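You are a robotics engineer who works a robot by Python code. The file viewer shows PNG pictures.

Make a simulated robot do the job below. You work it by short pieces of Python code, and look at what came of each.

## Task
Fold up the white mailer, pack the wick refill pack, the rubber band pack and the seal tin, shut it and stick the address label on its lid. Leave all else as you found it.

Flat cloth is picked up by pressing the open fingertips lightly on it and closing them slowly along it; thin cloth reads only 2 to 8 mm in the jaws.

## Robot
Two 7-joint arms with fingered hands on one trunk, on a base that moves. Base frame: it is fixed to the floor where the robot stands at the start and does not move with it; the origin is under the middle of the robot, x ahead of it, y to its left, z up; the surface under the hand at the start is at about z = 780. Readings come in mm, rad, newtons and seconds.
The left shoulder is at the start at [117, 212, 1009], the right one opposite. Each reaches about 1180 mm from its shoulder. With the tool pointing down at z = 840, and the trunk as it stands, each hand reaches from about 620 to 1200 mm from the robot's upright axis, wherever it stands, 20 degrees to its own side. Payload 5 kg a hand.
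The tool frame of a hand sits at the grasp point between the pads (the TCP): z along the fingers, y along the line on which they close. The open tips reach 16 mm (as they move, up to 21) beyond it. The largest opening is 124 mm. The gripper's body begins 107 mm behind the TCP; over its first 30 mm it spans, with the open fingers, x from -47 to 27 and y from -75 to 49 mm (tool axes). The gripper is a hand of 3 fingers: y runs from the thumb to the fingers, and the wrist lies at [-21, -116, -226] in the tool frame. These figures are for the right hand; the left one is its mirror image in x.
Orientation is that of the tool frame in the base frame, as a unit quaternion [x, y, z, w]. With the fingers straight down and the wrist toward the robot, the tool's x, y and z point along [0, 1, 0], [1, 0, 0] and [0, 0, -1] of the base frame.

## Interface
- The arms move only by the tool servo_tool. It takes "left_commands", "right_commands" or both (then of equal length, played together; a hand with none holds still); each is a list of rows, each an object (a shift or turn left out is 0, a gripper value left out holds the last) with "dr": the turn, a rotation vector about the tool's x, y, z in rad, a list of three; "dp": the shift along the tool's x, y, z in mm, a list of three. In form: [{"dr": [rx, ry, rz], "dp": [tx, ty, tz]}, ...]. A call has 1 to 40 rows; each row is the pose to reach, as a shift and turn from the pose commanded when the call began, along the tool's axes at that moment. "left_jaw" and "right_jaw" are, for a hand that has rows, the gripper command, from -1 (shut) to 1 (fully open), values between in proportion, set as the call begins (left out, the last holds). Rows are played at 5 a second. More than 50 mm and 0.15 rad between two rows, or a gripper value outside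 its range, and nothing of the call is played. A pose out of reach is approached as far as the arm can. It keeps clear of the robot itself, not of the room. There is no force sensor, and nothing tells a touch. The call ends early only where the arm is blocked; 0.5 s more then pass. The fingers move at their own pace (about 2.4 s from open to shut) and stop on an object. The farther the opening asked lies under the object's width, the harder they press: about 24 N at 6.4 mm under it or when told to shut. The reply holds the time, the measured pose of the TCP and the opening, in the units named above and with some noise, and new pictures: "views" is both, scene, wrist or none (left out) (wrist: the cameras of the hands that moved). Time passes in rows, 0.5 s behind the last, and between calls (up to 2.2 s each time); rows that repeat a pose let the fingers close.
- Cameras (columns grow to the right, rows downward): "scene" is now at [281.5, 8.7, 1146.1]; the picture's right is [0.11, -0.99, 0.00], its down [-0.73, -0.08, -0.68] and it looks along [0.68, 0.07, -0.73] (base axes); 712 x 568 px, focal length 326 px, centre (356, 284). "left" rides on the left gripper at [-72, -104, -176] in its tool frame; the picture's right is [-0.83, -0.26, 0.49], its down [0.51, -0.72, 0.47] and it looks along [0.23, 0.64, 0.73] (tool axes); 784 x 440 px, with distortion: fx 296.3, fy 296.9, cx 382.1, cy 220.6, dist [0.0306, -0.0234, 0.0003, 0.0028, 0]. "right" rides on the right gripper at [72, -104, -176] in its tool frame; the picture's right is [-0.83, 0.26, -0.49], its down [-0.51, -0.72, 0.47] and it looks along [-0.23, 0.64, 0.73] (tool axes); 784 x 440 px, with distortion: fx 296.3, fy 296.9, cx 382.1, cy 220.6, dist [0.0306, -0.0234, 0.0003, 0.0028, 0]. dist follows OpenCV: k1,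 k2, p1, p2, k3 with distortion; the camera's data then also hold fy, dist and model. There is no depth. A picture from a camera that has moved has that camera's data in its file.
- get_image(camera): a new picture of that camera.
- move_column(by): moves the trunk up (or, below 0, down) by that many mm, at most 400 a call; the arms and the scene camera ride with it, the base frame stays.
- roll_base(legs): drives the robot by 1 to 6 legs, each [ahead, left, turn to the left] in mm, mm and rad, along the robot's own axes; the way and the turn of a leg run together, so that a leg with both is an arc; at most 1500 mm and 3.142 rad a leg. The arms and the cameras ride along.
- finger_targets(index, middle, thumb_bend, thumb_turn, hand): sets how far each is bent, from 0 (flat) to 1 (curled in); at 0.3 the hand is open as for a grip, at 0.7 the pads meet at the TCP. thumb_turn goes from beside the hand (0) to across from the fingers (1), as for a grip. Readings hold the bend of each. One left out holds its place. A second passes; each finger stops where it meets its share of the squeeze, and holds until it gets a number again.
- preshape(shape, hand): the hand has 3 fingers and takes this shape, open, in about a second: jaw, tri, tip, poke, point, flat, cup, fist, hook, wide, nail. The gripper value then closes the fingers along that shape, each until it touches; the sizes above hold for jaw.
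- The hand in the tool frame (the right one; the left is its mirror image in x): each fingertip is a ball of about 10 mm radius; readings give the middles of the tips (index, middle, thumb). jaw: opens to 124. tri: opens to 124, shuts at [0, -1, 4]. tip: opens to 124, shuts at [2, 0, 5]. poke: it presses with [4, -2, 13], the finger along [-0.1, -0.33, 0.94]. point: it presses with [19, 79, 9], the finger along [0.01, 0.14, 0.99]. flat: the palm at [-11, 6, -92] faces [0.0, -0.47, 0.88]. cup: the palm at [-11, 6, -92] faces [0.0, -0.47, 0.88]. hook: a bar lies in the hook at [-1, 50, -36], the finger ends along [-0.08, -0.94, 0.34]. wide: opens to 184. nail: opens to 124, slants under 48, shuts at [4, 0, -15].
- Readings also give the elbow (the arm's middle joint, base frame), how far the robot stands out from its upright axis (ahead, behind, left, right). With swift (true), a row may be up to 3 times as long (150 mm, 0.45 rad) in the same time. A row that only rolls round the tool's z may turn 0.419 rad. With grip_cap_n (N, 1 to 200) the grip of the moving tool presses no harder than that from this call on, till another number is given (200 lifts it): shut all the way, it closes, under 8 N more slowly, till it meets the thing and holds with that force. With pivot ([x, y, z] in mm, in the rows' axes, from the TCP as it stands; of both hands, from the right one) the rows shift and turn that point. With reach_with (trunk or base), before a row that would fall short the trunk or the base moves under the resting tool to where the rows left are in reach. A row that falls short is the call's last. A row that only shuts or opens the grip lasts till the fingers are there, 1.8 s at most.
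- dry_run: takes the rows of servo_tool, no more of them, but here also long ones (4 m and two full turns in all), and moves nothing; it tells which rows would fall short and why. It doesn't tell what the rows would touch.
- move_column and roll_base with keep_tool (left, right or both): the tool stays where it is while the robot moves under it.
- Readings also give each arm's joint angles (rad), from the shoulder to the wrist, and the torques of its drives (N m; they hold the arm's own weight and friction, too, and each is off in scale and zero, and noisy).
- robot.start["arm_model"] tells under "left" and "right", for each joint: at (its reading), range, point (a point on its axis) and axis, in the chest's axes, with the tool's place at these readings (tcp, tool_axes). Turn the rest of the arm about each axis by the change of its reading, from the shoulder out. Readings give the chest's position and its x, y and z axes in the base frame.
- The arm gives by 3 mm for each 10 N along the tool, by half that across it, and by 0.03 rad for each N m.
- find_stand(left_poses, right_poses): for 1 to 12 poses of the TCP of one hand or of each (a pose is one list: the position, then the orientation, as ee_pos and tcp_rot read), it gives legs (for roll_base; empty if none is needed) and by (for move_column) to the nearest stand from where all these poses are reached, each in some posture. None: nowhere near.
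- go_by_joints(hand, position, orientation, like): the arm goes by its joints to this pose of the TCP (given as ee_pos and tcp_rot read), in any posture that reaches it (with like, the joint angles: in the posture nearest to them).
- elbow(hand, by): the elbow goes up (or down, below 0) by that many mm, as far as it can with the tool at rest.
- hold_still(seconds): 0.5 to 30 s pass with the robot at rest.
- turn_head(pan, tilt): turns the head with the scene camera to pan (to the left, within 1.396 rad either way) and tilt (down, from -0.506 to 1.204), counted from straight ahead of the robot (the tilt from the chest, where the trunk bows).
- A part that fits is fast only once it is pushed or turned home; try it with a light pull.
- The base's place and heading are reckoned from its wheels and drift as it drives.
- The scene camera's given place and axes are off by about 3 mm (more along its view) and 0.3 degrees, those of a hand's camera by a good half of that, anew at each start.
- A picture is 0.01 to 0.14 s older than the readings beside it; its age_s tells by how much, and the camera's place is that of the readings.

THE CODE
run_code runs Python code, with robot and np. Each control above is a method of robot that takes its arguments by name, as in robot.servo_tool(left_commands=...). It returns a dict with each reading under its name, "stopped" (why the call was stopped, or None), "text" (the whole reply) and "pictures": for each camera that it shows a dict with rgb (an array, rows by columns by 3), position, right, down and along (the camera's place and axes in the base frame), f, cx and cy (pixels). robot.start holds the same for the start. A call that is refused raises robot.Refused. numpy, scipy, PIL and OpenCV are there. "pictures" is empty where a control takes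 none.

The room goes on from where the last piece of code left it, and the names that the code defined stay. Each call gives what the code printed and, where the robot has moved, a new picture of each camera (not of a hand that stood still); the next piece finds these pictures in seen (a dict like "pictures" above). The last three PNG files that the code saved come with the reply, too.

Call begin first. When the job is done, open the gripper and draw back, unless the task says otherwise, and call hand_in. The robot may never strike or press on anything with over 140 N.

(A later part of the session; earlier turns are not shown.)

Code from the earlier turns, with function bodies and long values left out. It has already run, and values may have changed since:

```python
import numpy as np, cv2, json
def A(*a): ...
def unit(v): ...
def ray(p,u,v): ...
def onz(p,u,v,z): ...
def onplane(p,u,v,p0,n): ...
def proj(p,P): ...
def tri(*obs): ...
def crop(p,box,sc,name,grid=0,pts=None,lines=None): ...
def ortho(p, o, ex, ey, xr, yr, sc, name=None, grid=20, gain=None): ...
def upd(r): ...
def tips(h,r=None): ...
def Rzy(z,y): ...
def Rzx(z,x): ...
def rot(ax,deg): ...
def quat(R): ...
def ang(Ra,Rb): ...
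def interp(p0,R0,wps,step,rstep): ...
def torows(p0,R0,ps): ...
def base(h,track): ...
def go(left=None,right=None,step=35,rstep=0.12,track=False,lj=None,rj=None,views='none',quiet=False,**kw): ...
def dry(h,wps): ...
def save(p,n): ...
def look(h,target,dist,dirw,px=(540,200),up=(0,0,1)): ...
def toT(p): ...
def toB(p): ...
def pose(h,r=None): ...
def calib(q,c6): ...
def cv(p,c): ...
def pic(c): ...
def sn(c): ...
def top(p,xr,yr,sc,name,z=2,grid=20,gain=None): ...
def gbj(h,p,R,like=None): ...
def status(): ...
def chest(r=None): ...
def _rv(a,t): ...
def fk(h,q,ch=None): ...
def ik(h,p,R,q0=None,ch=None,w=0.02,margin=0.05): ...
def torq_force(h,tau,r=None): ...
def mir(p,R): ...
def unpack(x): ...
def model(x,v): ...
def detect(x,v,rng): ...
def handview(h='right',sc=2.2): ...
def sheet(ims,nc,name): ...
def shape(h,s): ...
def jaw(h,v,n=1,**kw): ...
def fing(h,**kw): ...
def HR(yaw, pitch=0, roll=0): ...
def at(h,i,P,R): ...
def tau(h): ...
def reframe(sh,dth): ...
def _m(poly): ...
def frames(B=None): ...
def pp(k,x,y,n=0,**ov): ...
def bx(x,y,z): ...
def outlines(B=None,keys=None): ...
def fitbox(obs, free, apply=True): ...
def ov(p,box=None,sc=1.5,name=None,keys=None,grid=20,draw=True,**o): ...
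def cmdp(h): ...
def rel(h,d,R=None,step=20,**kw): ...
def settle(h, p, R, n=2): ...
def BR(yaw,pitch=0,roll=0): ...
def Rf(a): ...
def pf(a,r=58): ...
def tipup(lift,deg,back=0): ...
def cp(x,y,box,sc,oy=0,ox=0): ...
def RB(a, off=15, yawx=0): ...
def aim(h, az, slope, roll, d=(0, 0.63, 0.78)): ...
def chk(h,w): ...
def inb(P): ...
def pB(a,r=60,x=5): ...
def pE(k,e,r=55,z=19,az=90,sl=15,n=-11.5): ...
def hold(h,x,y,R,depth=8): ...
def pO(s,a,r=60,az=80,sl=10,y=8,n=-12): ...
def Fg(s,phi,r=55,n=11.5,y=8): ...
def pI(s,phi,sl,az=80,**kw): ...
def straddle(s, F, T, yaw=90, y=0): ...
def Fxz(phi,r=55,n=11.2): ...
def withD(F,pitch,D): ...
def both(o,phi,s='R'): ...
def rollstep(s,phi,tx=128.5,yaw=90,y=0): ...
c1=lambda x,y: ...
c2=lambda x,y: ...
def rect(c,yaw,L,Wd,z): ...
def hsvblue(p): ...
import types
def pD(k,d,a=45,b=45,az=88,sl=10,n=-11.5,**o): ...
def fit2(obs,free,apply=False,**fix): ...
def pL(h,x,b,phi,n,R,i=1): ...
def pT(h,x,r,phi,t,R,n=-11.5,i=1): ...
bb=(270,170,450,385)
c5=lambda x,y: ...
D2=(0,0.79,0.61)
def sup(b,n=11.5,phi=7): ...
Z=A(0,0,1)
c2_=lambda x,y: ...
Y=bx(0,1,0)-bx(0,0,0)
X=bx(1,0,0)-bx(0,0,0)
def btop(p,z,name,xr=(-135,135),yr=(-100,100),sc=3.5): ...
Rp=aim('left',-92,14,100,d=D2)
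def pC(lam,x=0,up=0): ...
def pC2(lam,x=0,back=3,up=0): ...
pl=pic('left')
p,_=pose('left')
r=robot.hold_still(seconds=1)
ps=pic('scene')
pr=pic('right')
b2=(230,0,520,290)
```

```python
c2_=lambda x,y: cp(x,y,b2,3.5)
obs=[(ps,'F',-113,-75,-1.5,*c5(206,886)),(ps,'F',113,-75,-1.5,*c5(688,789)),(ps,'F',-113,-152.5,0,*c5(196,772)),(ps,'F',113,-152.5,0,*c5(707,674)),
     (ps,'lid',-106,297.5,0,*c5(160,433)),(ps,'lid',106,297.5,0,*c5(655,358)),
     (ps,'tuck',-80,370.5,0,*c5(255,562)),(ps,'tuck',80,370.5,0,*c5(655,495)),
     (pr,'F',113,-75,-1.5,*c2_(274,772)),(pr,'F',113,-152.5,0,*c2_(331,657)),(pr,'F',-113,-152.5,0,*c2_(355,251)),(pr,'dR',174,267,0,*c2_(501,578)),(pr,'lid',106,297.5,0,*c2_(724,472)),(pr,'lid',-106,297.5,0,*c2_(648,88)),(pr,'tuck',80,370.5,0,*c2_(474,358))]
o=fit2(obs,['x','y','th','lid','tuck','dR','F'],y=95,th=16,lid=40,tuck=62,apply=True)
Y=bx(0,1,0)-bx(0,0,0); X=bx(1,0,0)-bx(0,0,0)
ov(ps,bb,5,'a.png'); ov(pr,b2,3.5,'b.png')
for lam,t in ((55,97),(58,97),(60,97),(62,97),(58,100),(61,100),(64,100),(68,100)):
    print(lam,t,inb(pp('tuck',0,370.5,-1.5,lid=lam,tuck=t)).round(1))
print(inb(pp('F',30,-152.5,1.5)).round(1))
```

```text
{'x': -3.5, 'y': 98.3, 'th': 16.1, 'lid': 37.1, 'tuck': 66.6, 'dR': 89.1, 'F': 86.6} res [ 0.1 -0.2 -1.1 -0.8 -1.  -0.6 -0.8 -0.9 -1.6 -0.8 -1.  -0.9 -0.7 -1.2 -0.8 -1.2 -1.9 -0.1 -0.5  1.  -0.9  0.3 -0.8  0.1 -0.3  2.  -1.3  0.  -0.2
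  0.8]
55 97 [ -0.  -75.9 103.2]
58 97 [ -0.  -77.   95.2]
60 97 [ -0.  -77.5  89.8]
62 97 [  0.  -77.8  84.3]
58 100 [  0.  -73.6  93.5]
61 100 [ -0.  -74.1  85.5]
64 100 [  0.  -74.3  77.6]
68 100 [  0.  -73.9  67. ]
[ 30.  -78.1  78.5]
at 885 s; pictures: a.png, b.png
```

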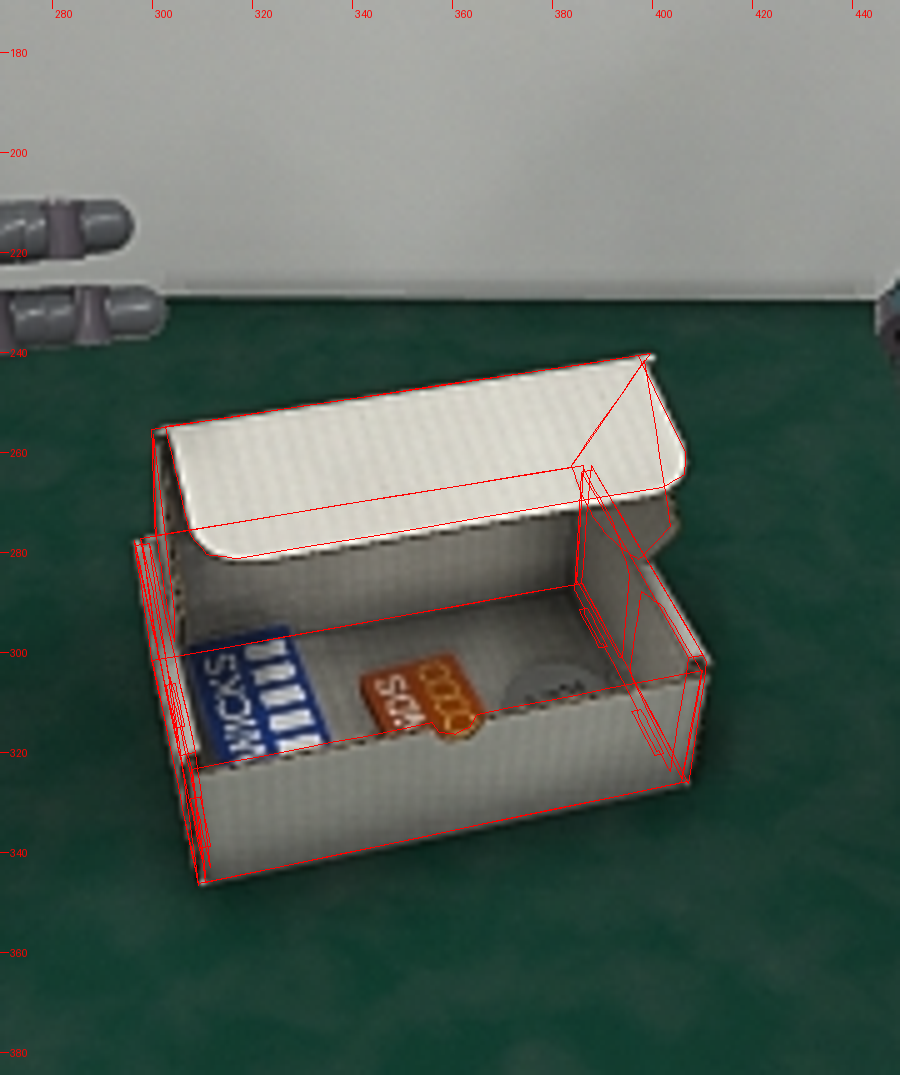

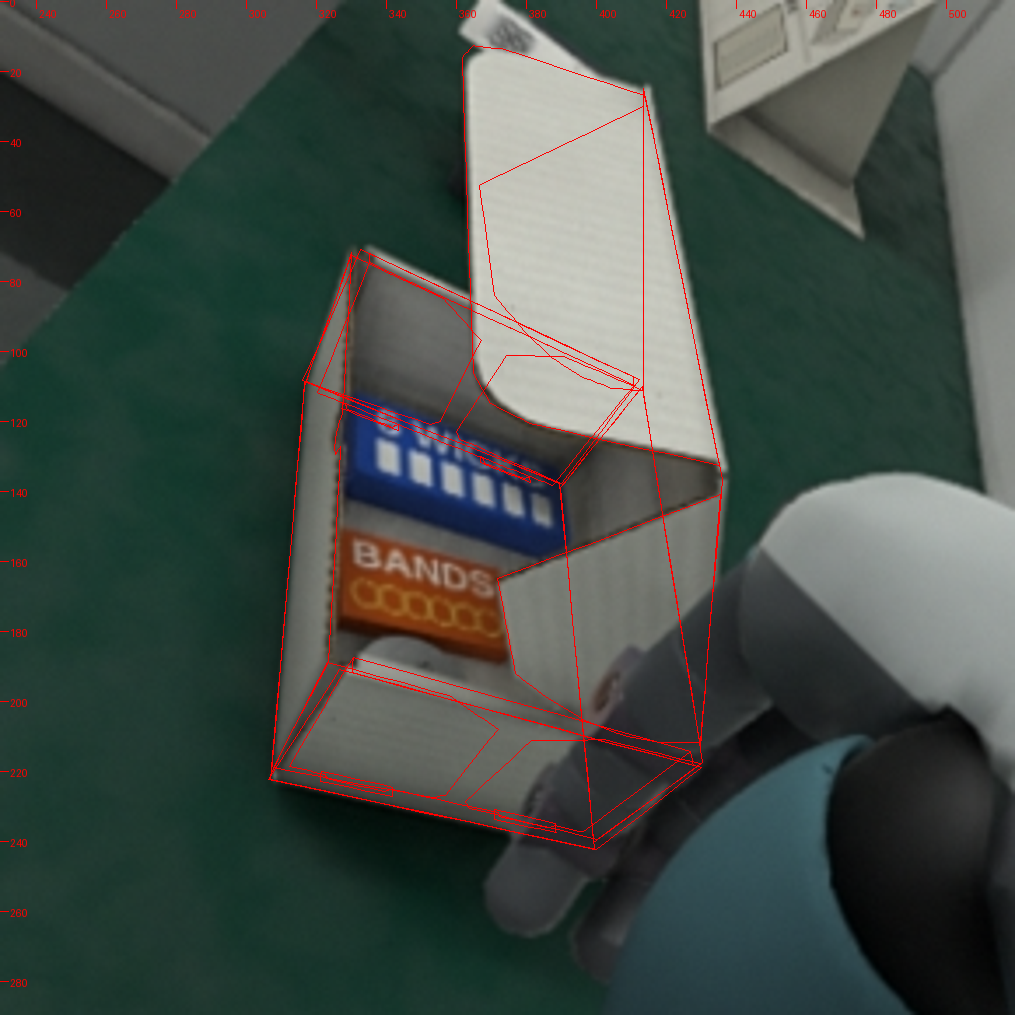

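```python
from scipy.optimize import brentq
Rb=aim('left',-90,22,100,d=D2)
wb=[at('left',1,bx(-60,135,190),Rb),at('left',1,bx(12,112,70),Rb),at('left',1,bx(15,100,24),Rb),at('left',1,bx(15,88,24),Rb)]
chk('left',wb)
XH=-15; DIST=64
def pJ(lam,t,r_=46,lift=0,x=None):
    x=XH if x is None else x
    Pt=pp('tuck',x,297.5+r_,-9.7,lid=lam,tuck=t)
    g=lambda b: np.linalg.norm(pp('lid',x,152.5+b,-10.3,lid=lam)-Pt)-DIST
    b=brentq(g,60,145)
    Pf=pp('lid',x,152.5+b,-10.3,lid=lam)
    y=unit(Pf-Pt); xx=-X; z=np.cross(xx,y)
    R=np.column_stack([xx,y,z])@rot(A(1,0,0),-1.4) if False else np.column_stack([xx,y,z])
    P=(Pf+Pt)/2-4.6*z-lift*z
    return P,R,b
for lam,t in ((37,66),(46,68),(56,70),(57,85),(57,101),(69,101)):
    P,R,b=pJ(lam,t); print(lam,t,round(b,1),inb(P).round(1),round(np.degrees(np.arcsin(R[2,1])),1),np.linalg.det(R).round(2))
chk('right',[(bx(120,-40,270),BR(25,0)),pJ(37,66,lift=45)[:2]]+[pJ(l,t)[:2] for l,t in ((37,66),(56,70),(57,101),(69,101))])
```

```text
[ 1.59  0.89 -1.05  1.55  2.33 -0.8   0.87] e 0.0 0.0 elb [-557. -335.  269.] wr [-354.   57.  301.] cam [-293.   98.  378.] tips [[-102.0, 214.0, 224.0], [-99.0, 211.0, 190.0], [-139.0, 201.0, 277.0]]
[ 1.47  0.76 -1.09  1.5   2.28 -0.68  0.76] e 0.0 0.0 elb [-512. -321.  207.] wr [-279.   55.  181.] cam [-217.   96.  258.] tips [[-26.0, 212.0, 104.0], [-23.0, 209.0, 70.0], [-63.0, 199.0, 157.0]]
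[ 1.4   0.74 -1.09  1.49  2.28 -0.67  0.68] e 0.0 0.0 elb [-504. -330.  184.] wr [-272.   45.  135.] cam [-211.   85.  212.] tips [[-20.0, 202.0, 58.0], [-17.0, 199.0, 24.0], [-57.0, 188.0, 111.0]]
[ 1.39  0.76 -1.09  1.52  2.28 -0.64  0.7 ] e 0.0 0.0 elb [-510. -336.  184.] wr [-269.   33.  135.] cam [-208.   74.  212.] tips [[-16.0, 190.0, 58.0], [-13.0, 187.0, 24.0], [-54.0, 177.0, 111.0]]
every row is in reach
37 66 130.7 [-15.  -20.2 199.3] -5.9 1.0
46 68 130.4 [-15.  -37.8 181.6] 4.4 1.0
56 70 130.2 [-15.  -53.6 159.1] 15.7 1.0
57 85 126.4 [-15.  -50.9 150.2] 24.7 1.0
57 101 117.2 [-15.  -42.7 142.9] 28.6 1.0
69 101 117.2 [-15.  -53.5 116.4] 40.6 1.0
[ 1.65  0.63 -0.73  1.75  1.16 -1.52  0.13] e 0.0 0.0 elb [ 481. -245.  261.] wr [215.  20. 495.] cam [137. -33. 446.] tips [[101.0, 106.0, 265.0], [118.0, 122.0, 265.0], [140.0, 74.0, 266.0]]
[ 1.7   0.37 -0.88  1.74  0.83 -1.74  0.72] e 0.0 0.0 elb [ 366. -190.  256.] wr [ 32.  -3. 480.] cam [-59. -23. 430.] tips [[-28.0, 100.0, 236.0], [-5.0, 107.0, 236.0], [-6.0, 54.0, 243.0]]
[ 1.64  0.39 -0.91  1.76  0.79 -1.69  0.73] e 0.0 0.0 elb [ 375. -203.  231.] wr [ 34.  -8. 435.] cam [-58. -27. 385.] tips [[-26.0, 95.0, 192.0], [-4.0, 102.0, 192.0], [-5.0, 50.0, 198.0]]
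[ 1.43  0.54 -0.94  2.07  0.42 -1.44  0.85] e 0.0 0.0 elb [ 439. -271.  164.] wr [  65. -117.  345.] cam [ -31. -119.  300.] tips [[-17.0, 64.0, 161.0], [5.0, 71.0, 161.0], [4.0, 20.0, 148.0]]
[ 1.32  0.57 -0.96  2.11  0.14 -1.24  0.92] e 0.0 0.0 elb [ 454. -307.  131.] wr [  73. -142.  286.] cam [ -27. -135.  248.] tips [[-20.0, 74.0, 150.0], [2.0, 81.0, 150.0], [0.0, 33.0, 127.0]]
[ 1.15  0.6  -0.96  2.14 -0.19 -1.05  1.04] e 0.0 0.0 elb [ 467. -361.   91.] wr [  82. -177.  212.] cam [ -19. -163.  183.] tips [[-17.0, 61.0, 128.0], [6.0, 68.0, 129.0], [2.0, 26.0, 97.0]]
every row is in reach
at 885 s; pictures: scene
```

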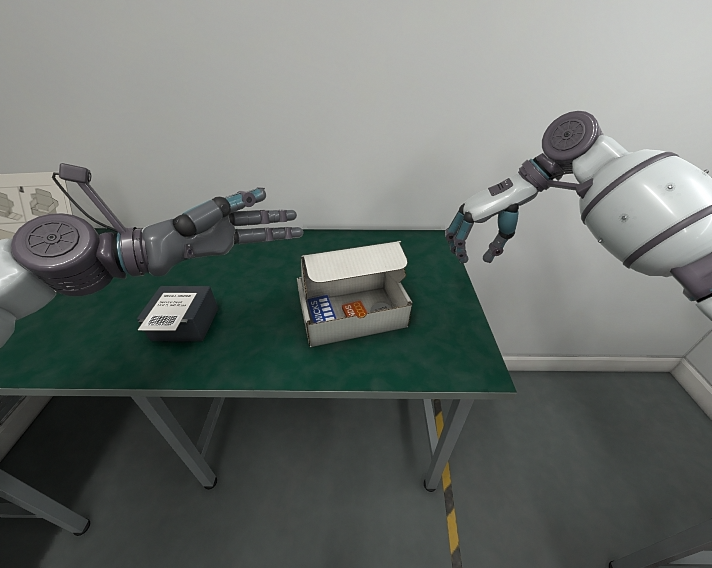

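```python
def names(c):
    s=set(c.co_names)
    for k in c.co_consts:
        if hasattr(k,'co_names'): s|=names(k)
    return s
mine={'X','Y','Z','th','bb','b2','obs','o','w','wl','wr','wb','c','R','Rl','Rr','Rs','Rp','Rb','P','p','t0','t1','tl','ps','pl','pr','r','b','t','k','z','sl','lam','yaw','D2','X0','XH','DIST','i1','i2','p0','p1','bl','c5','R0','f','sup','names'}
for k,v in list(globals().items()):
    if isinstance(v,types.FunctionType) and v.__globals__ is globals():
        u=names(v.__code__)&mine
        if u: print(k,u)
```

```text
names {'names'}
model {'Z'}
detect {'Z'}
HR {'X', 'Y', 'Z'}
reframe {'Z'}
frames {'Z'}
tipup {'X', 'Rp', 'Z'}
RB {'X', 'Z'}
aim {'X', 'Y', 'Z'}
inb {'Z'}
rect {'Z'}
c5 {'bb'}
c2_ {'b2'}
sup {'Rs', 'X0'}
btop {'X', 'Y'}
pC {'Rp'}
pC2 {'Rp', 'Y'}
pJ {'X', 'DIST', 'XH'}
at 885 s; pictures: none, as the robot has not moved
```

```python
X=A(1,0,0); Y=A(0,1,0); Z=A(0,0,1)
XB=lambda: bx(1,0,0)-bx(0,0,0)
YB=lambda: bx(0,1,0)-bx(0,0,0)
print(HR(0,0).round(2), (aim('left',-90,0,88,d=D2)@unit(A(*D2))).round(2), XB().round(2))
def btop(p,z,name,xr=(-135,135),yr=(-100,100),sc=3.5,grid=20):
    o=bx(0,0,0).copy(); o[2]=z
    return ortho(p,o,XB(),YB(),xr,yr,sc,name,grid=grid)
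def pJ(lam,t,r_=46,lift=0,x=None):
    x=XH if x is None else x
    Pt=pp('tuck',x,297.5+r_,-9.7,lid=lam,tuck=t)
    g=lambda b: np.linalg.norm(pp('lid',x,152.5+b,-10.3,lid=lam)-Pt)-DIST
    b=brentq(g,60,145)
    Pf=pp('lid',x,152.5+b,-10.3,lid=lam)
    y=unit(Pf-Pt); xx=-XB(); z=np.cross(xx,y)
    R=np.column_stack([xx,y,z])
    return (Pf+Pt)/2-4.6*z-lift*z,R
Rb=aim('left',-90,22,100,d=D2)
wb=[at('left',1,bx(-60,135,190),Rb),at('left',1,bx(12,112,70),Rb),at('left',1,bx(15,102,24),Rb),at('left',1,bx(15,89,24),Rb)]
chk('left',wb)
P_,R_=wb[-1]
for nm,v in (('wrist',(21,-116,-226)),('palm',(11,6,-92)),('index',(-16.5,118.6,-30)),('thumb',(-51,69,-58))):
    print(nm,inb(P_+R_@A(*v)).round(0))
```

```text
[[-1.  0.  0.]
 [ 0.  1.  0.]
 [ 0.  0. -1.]] [0.96 0.28 0.  ] [0.96 0.28 0.  ]
[ 1.65  0.76 -1.02  1.25  2.39 -1.26  0.49] e 0.0 0.0 elb [-513. -288.  270.] wr [-387.  136.  302.] cam [-312.  141.  378.] tips [[-99.0, 210.0, 224.0], [-99.0, 211.0, 190.0], [-136.0, 202.0, 278.0]]
[ 1.54  0.65 -1.06  1.2   2.34 -1.14  0.39] e 0.0 0.0 elb [-469. -279.  213.] wr [-311.  134.  182.] cam [-237.  139.  258.] tips [[-23.0, 208.0, 104.0], [-23.0, 209.0, 70.0], [-61.0, 200.0, 158.0]]
[ 1.49  0.63 -1.07  1.18  2.34 -1.13  0.33] e 0.0 0.0 elb [-462. -286.  193.] wr [-306.  125.  136.] cam [-231.  130.  212.] tips [[-18.0, 199.0, 58.0], [-17.0, 200.0, 24.0], [-55.0, 191.0, 112.0]]
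[ 1.47  0.66 -1.07  1.23  2.34 -1.1   0.34] e 0.0 0.0 elb [-470. -294.  191.] wr [-302.  112.  136.] cam [-228.  118.  212.] tips [[-14.0, 186.0, 58.0], [-14.0, 188.0, 24.0], [-52.0, 178.0, 112.0]]
every row is in reach
wrist [-283.   97.  137.]
palm [-112.   67.   84.]
index [15. 92. 58.]
thumb [-25.  90. 112.]
at 885 s; pictures: scene
```

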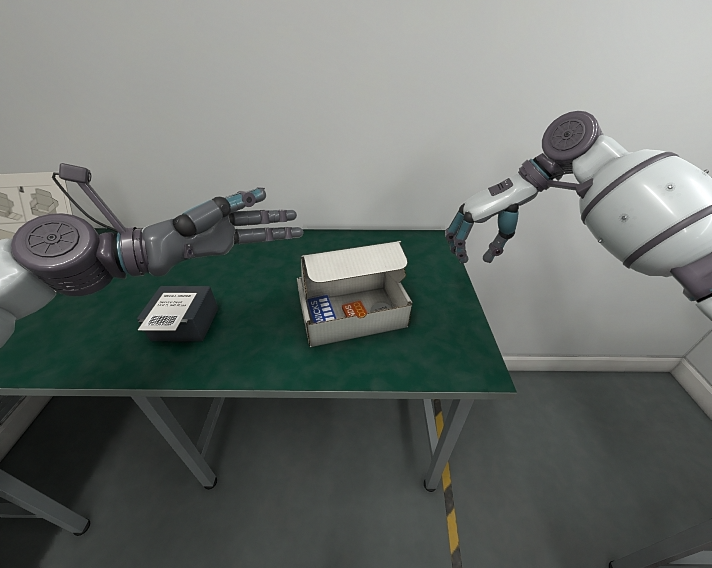

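```python
XH=0
Rb=aim('left',-102,22,96,d=D2)
wb=[at('left',1,bx(-70,135,200),Rb),at('left',1,bx(-3,115,80),Rb),at('left',1,bx(0,103,26),Rb),at('left',1,bx(0,88,26),Rb)]
P_,R_=wb[-1]
for nm,v in (('wrist',(21,-116,-226)),('palm',(11,6,-92)),('index',(-16.5,118.6,-30)),('thumb',(-51,69,-58))):
    print(nm,inb(P_+R_@A(*v)).round(0))
print(dry('left',wb))
go(left=wb[:3],step=22)
go(left=wb[3:],step=4)
jv=(DIST-82)/63
go(right=[(bx(220,-70,260),BR(45,0)),(bx(100,-40,270),BR(20,0)),pJ(37,66,lift=40)],rj=jv,step=25)
status()
tt=np.array(tips('right')); print(np.linalg.norm(tt[:2].mean(0)-tt[2]))
ps=pic('scene'); ov(ps,bb,5,'a.png')
pl=pic('left'); ov(pl,None,1.6,'b.png')
```

```text
wrist [-290.  158.  139.]
palm [-130.   93.   85.]
index [-0. 88. 61.]
thumb [-40.  92. 114.]
every row is in reach
left fingertips at the last pose, as now bent (base frame): [[752.0, -223.0, 844.0], [755.0, -225.0, 809.0], [763.0, -186.0, 898.0]]
left at [-98.41  96.47  83.9 ] err [-0.59  1.25  0.97] aerr 0.004 w 0.0 t 889.0
left at [-94.94  80.85  80.4 ] err [-1.28  0.05 -2.53] aerr 0.010 w 0.0 t 890.4
right at [ -0.43  85.43 238.9 ] err [-1.38  2.56 -0.15] aerr 0.004 w 42.3 t 893.7
left [-95.55  81.04  80.3 ] flat [0.0, 0.0, 0.7, 0.0] q [1.532, 0.55, -1.031, 0.967, 2.295, -1.445, 0.134] elbow [-425.08 -258.5   200.8 ]
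  tips [[-29.8, 182.8, 57.7], [-30.0, 183.7, 24.2], [-68.6, 176.5, 112.6]]
right [ -0.43  85.43 238.9 ] jaw [0.56, 0.55, 0.57, 1.0] q [1.778, 0.45, -1.004, 1.737, 0.923, -1.644, 0.766] elbow [ 400.46 -188.41  291.5 ]
  tips [[-17.0, 113.5, 230.5], [5.2, 120.0, 230.4], [9.0, 52.7, 238.1]]
66.24601874829914
at 894 s; pictures: scene, right, left, a.png, b.png
```

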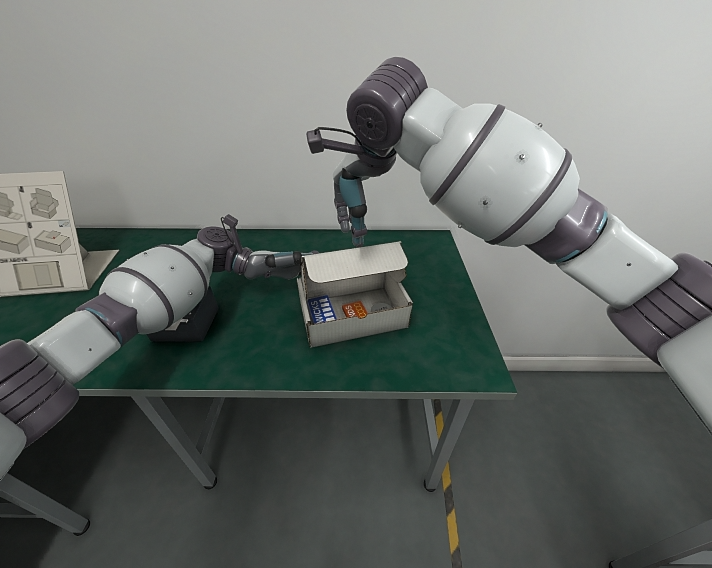

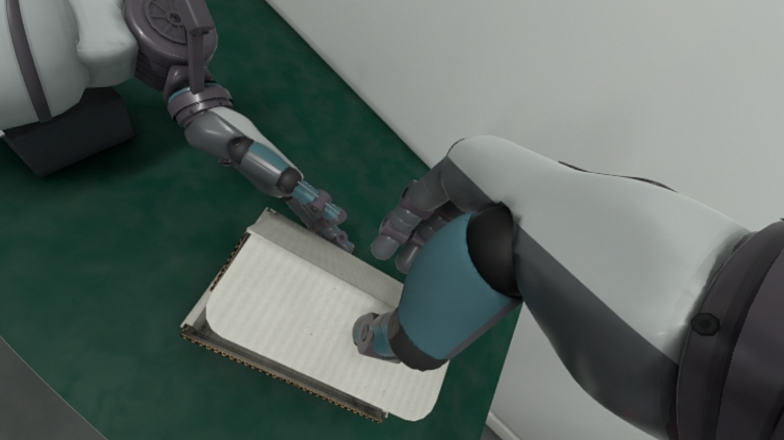

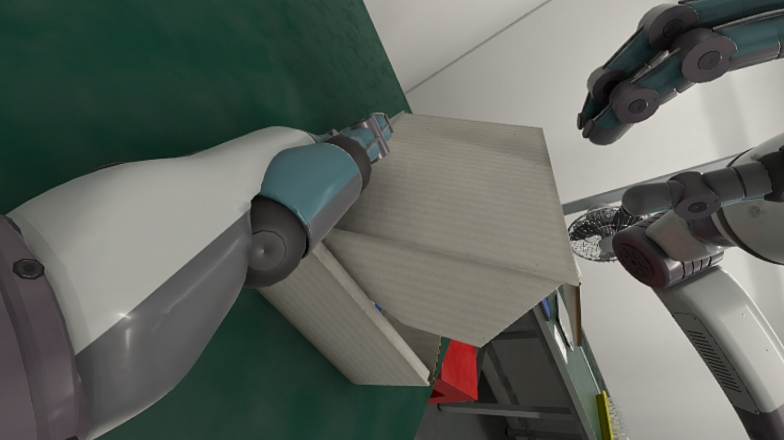

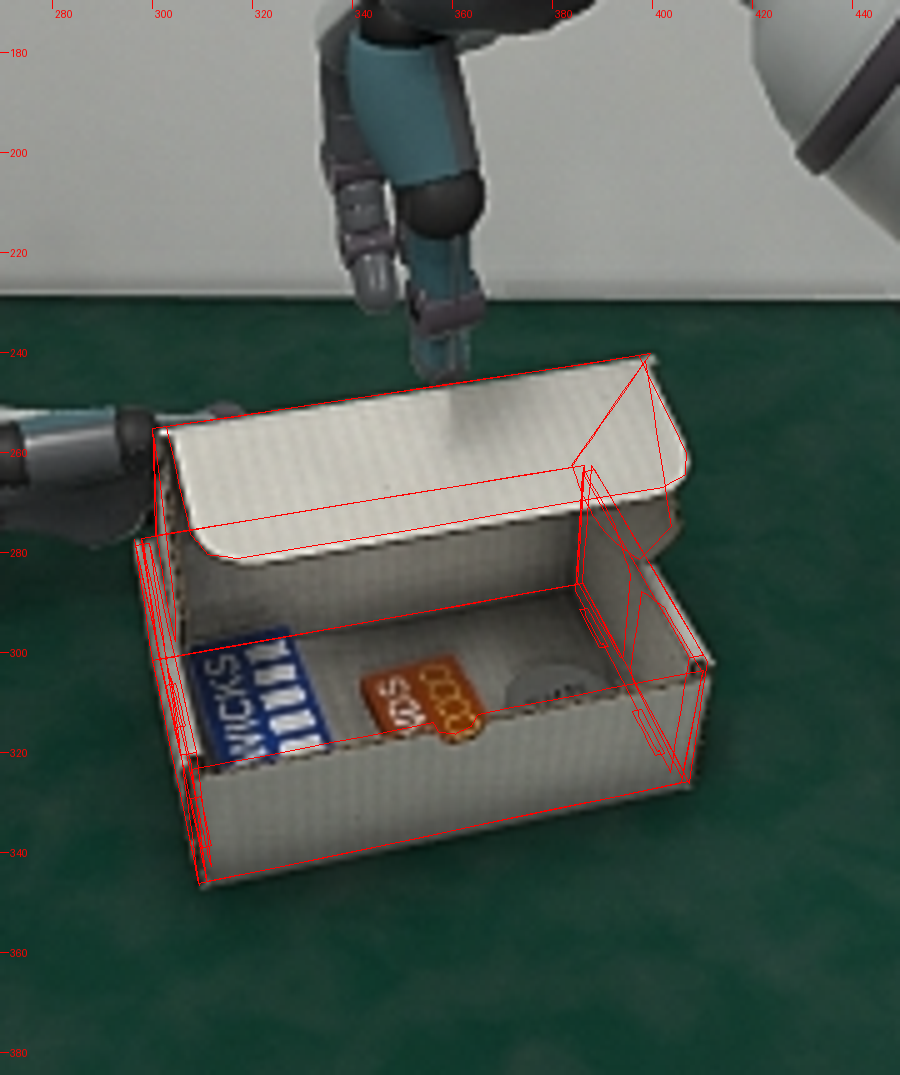

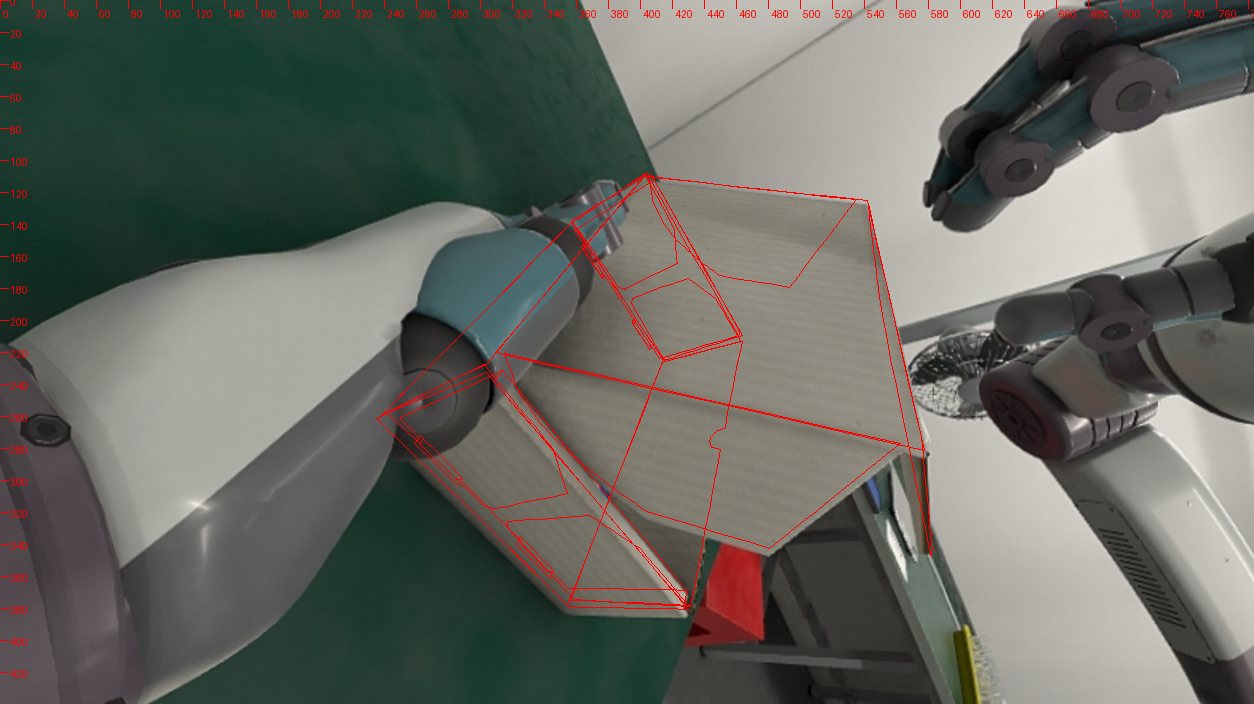

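```python
DIST=66
go(right=[pJ(37,66,lift=10)],step=10)
go(right=[pJ(l,t) for l,t in ((37,66),(42,67),(47,69),(51,74),(54,82),(55,91))],step=4,rstep=0.05)
ps=pic('scene'); ov(ps,bb,5,'a.png',lid=55,tuck=91)
pl=pic('left'); ov(pl,(250,80,650,440),2.6,'b.png',lid=55,tuck=91)
pr=pic('right'); ov(pr,(100,100,560,440),2.6,'c.png',lid=55,tuck=91)
print([inb(t).round(1).tolist() for t in tips('right')],[inb(t).round(1).tolist() for t in tips('left')])
```

```text
right at [  3.81  79.58 208.3 ] err [ 2.38 -1.63  0.38] aerr 0.002 w 42.3 t 895.0
right at [  9.23  55.49 153.2 ] err [ 0.51 -0.48  2.46] aerr 0.005 w 45.9 t 899.5
[[-7.7, -12.7, 160.3], [15.4, -12.7, 160.4], [0.1, -75.6, 139.0]] [[-2.6, 87.1, 59.7], [-1.3, 88.9, 24.6], [-40.3, 92.6, 113.0]]
at 900 s; pictures: scene, right, a.png, b.png, c.png
```

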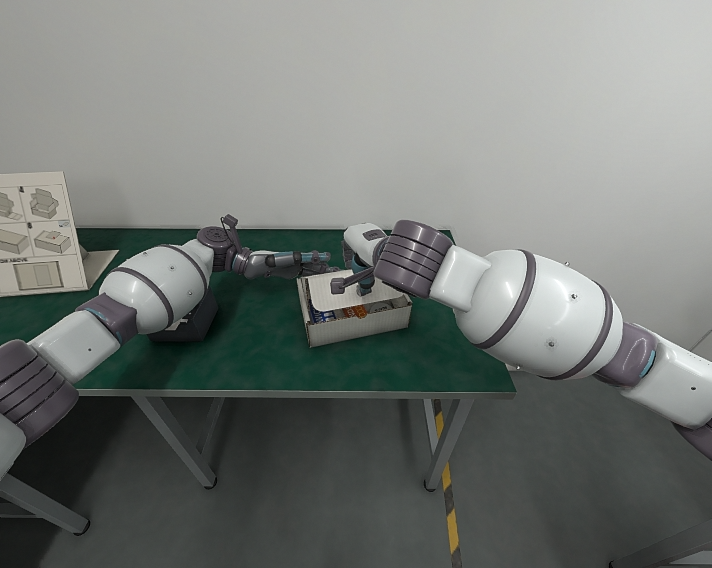

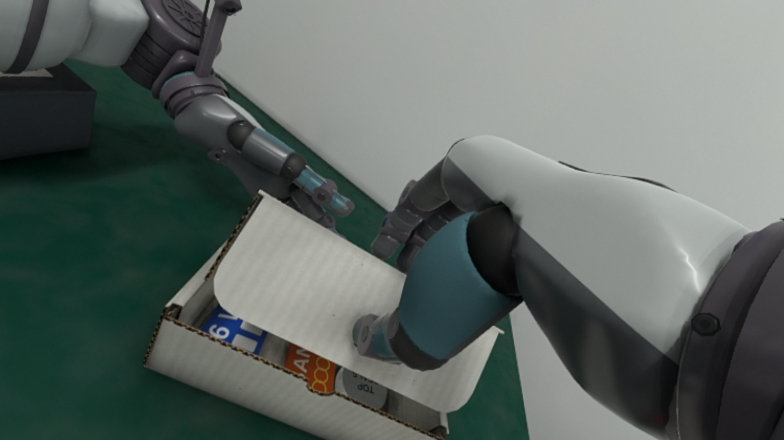

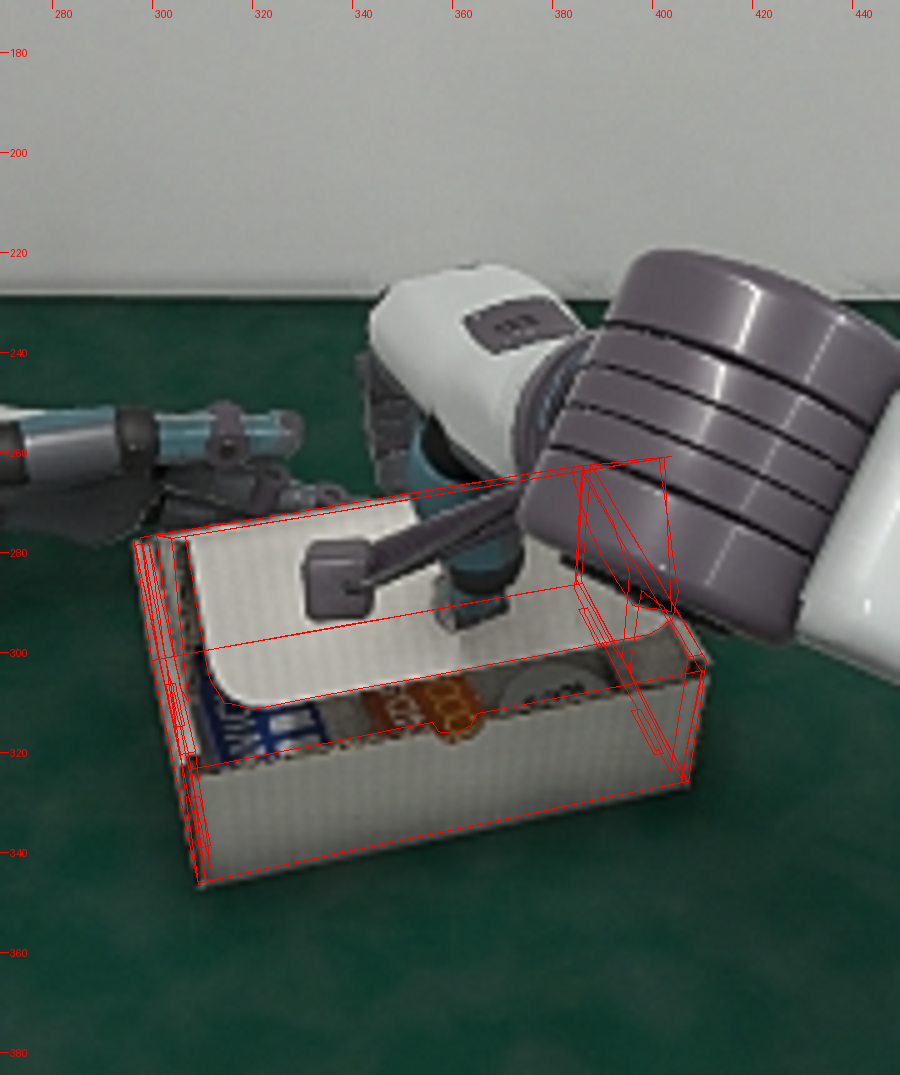

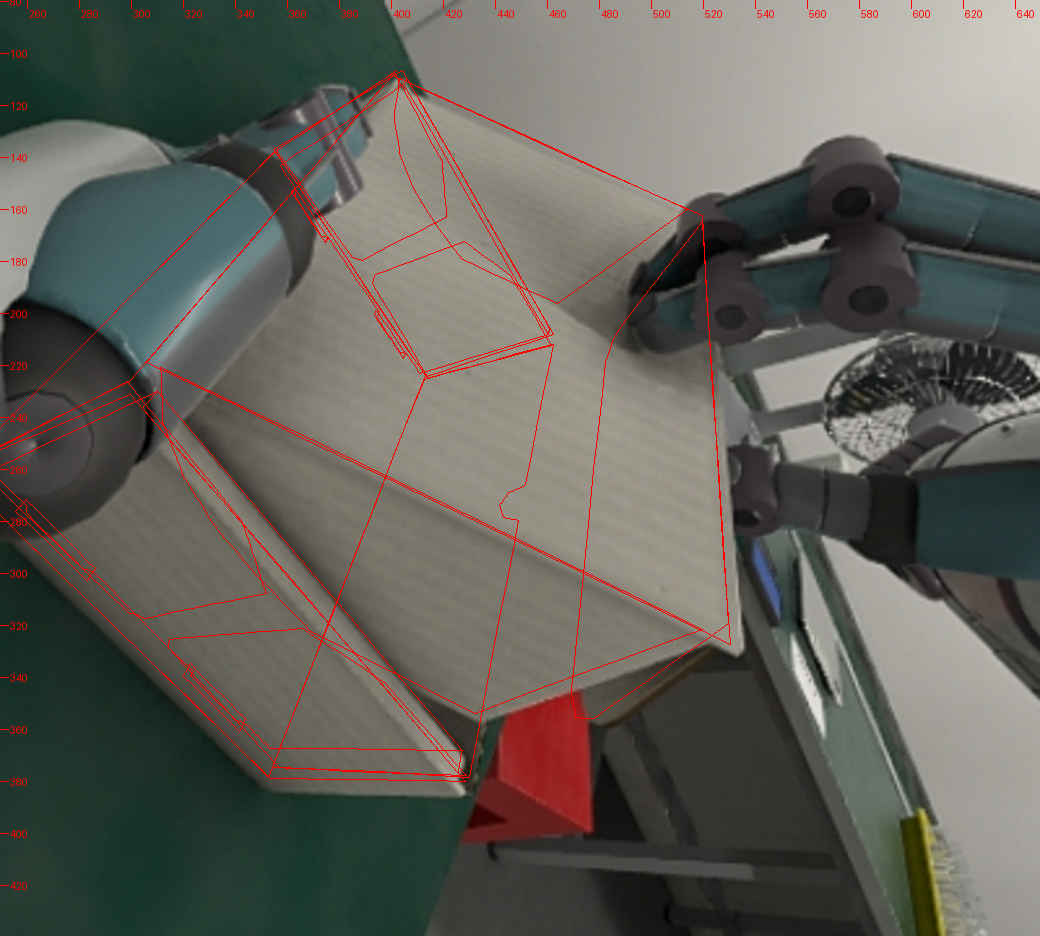

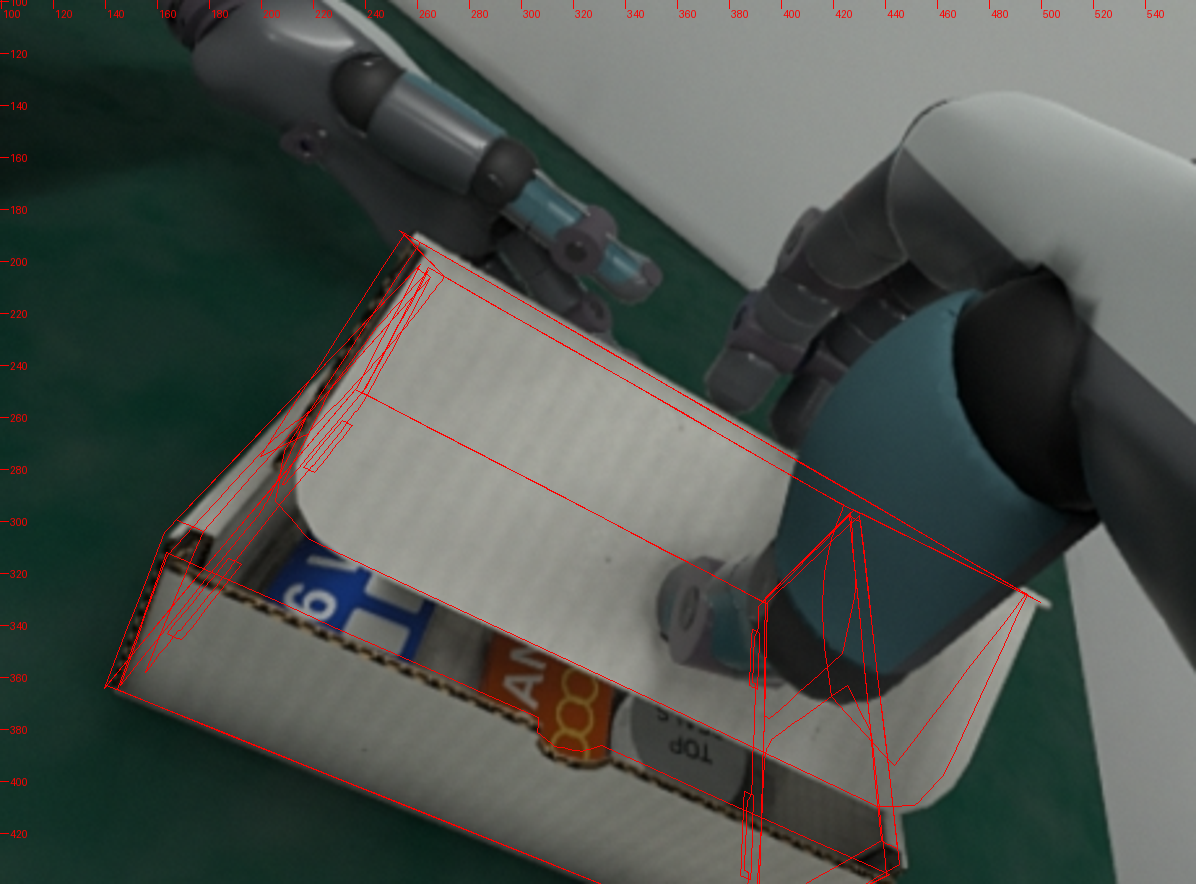

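```python
go(right=[pJ(l,t) for l,t in ((57,98),(60,102),(62,102))],step=3,rstep=0.05)
pr=pic('right'); pl=pic('left')
ov(pl,(380,250,580,420),5,'b.png',lid=62,tuck=100)
ov(pr,(100,120,560,440),2.6,'c.png',lid=62,tuck=100)
crop(pr,(100,120,560,440),2.6,'a.png')
print([inb(t).round(1).tolist() for t in tips('right')],[inb(t).round(1).tolist() for t in tips('left')])
```

```text
right at [  8.19  52.93 129.4 ] err [-0.82 -2.01 -1.41] aerr 0.006 w 46.2 t 902.1
[[-10.3, -17.4, 142.3], [13.7, -16.2, 141.2], [-1.7, -74.5, 110.5]] [[-2.2, 89.0, 58.8], [-1.4, 89.0, 24.5], [-40.4, 92.7, 112.9]]
at 902 s; pictures: scene, right, left, b.png, c.png, a.png
```

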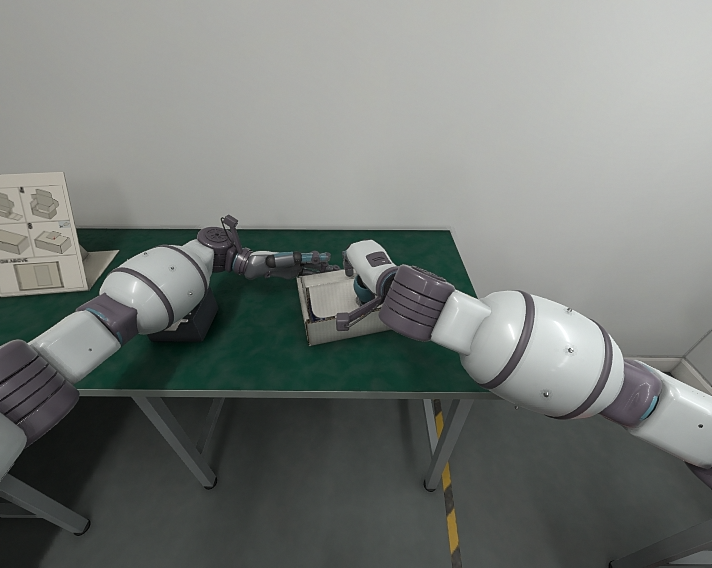

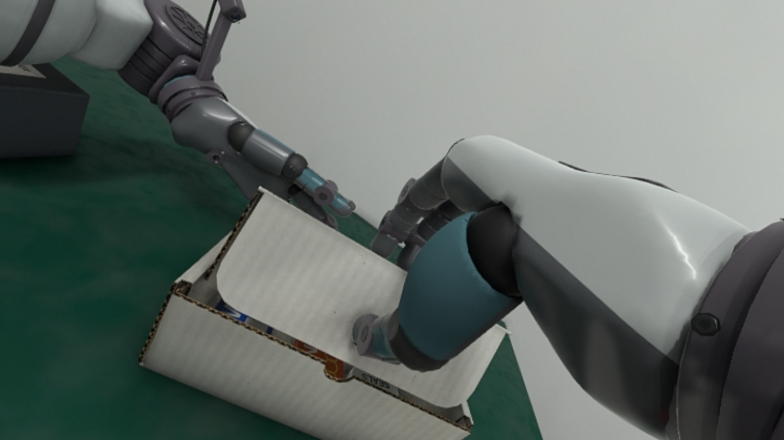

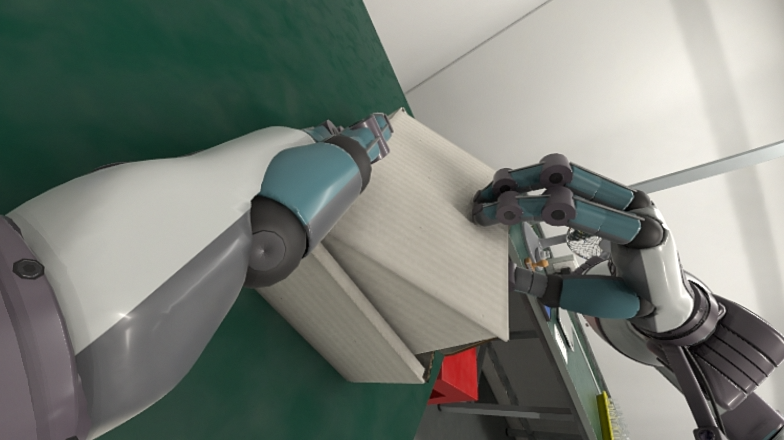

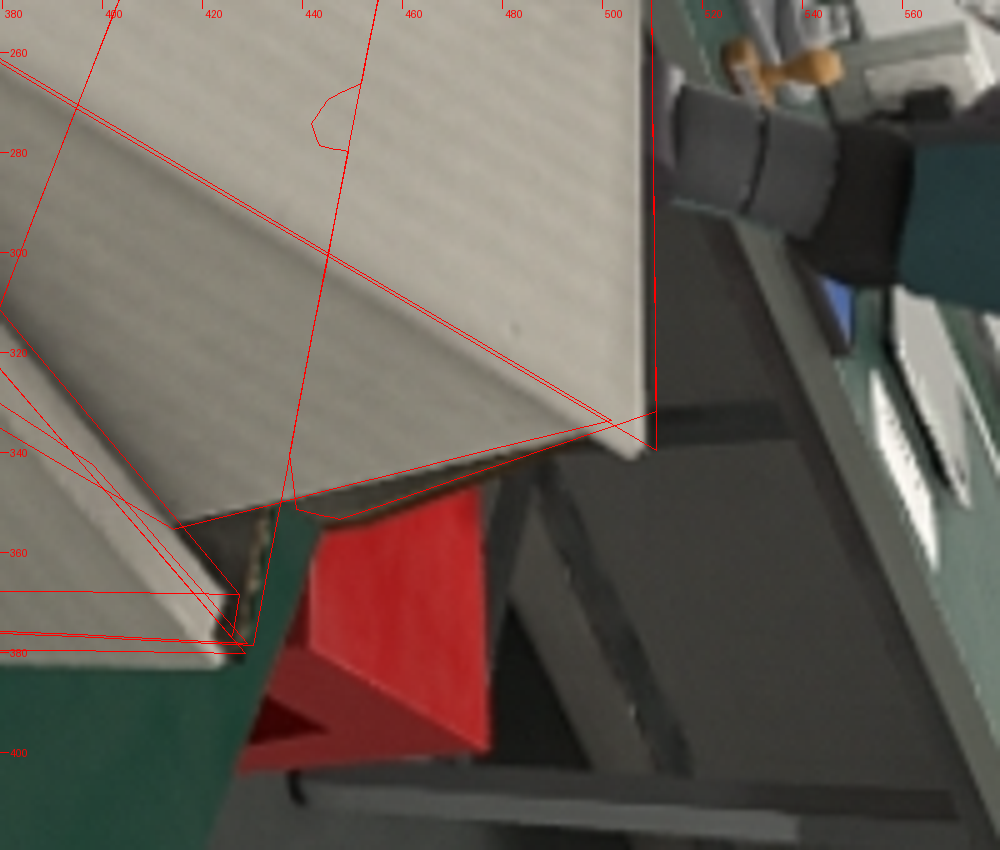

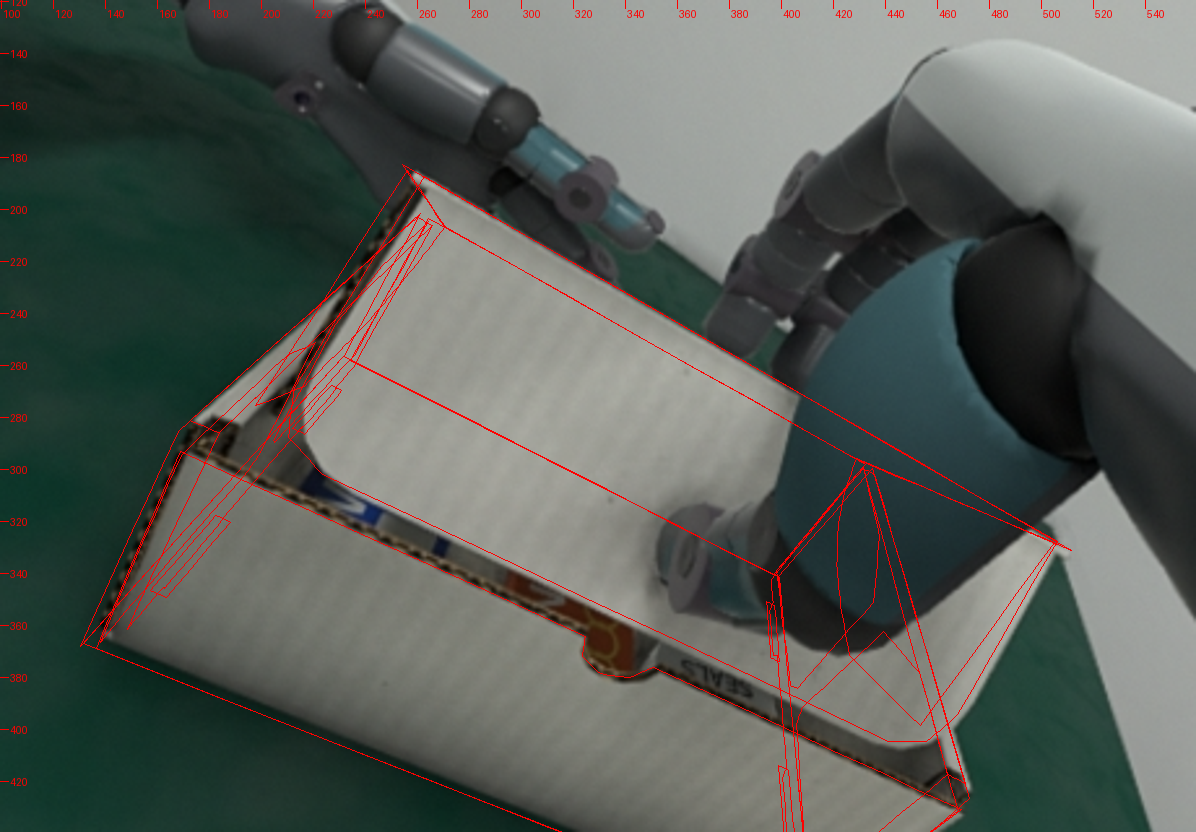

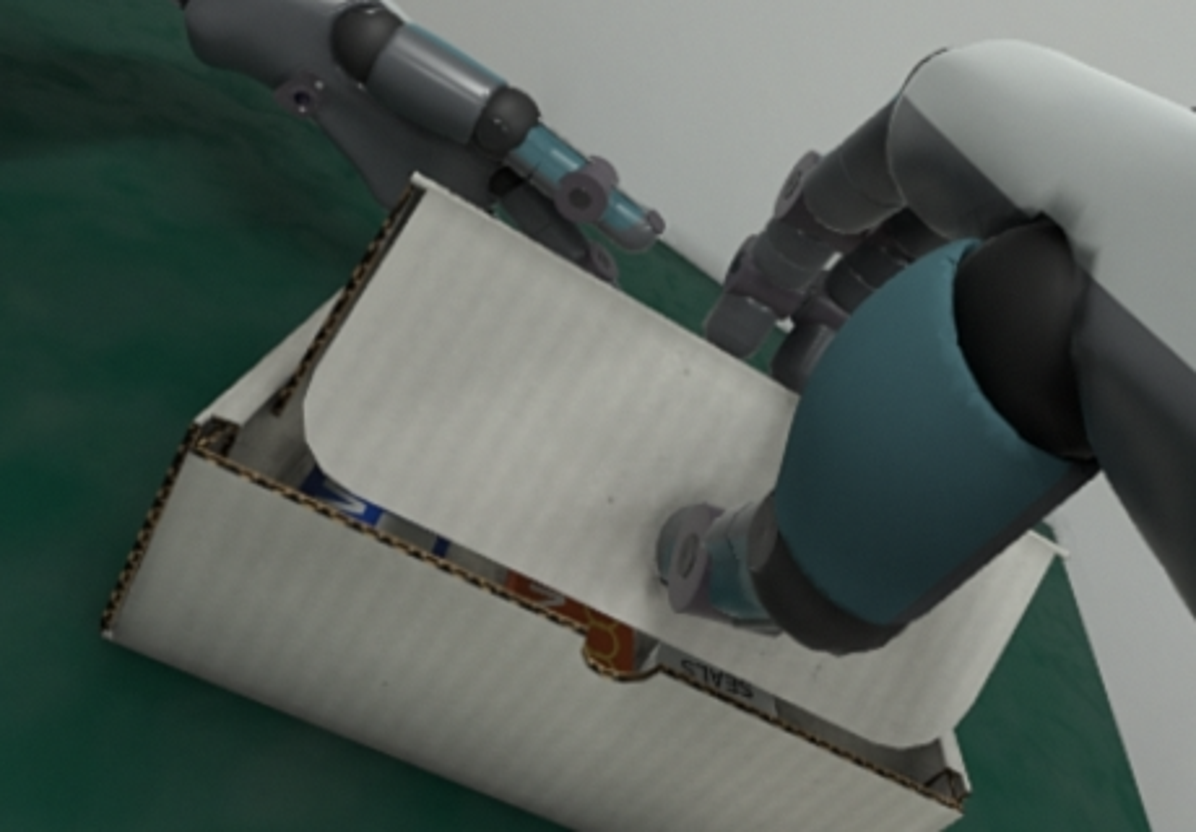

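```python
go(right=[pJ(l,t) for l,t in ((64,103),(66,103),(68,102))],step=3,rstep=0.05)
pr=pic('right'); pl=pic('left')
crop(pl,(380,250,580,420),5,'b.png')
crop(pr,(100,120,560,440),2.6,'a.png')
print([inb(t).round(1).tolist() for t in tips('right')],np.round(tau('right'),1))
```

```text
right at [ 10.65  51.32 118.  ] err [0.31 0.99 0.32] aerr 0.005 w 44.0 t 903.9
[[-8.2, -20.2, 133.3], [15.5, -19.8, 132.8], [0.3, -74.7, 96.4]] [28.9  6.7 13.6  8.7 -1.2  0.7  0.3]
at 904 s; pictures: scene, right, left, b.png, a.png
```

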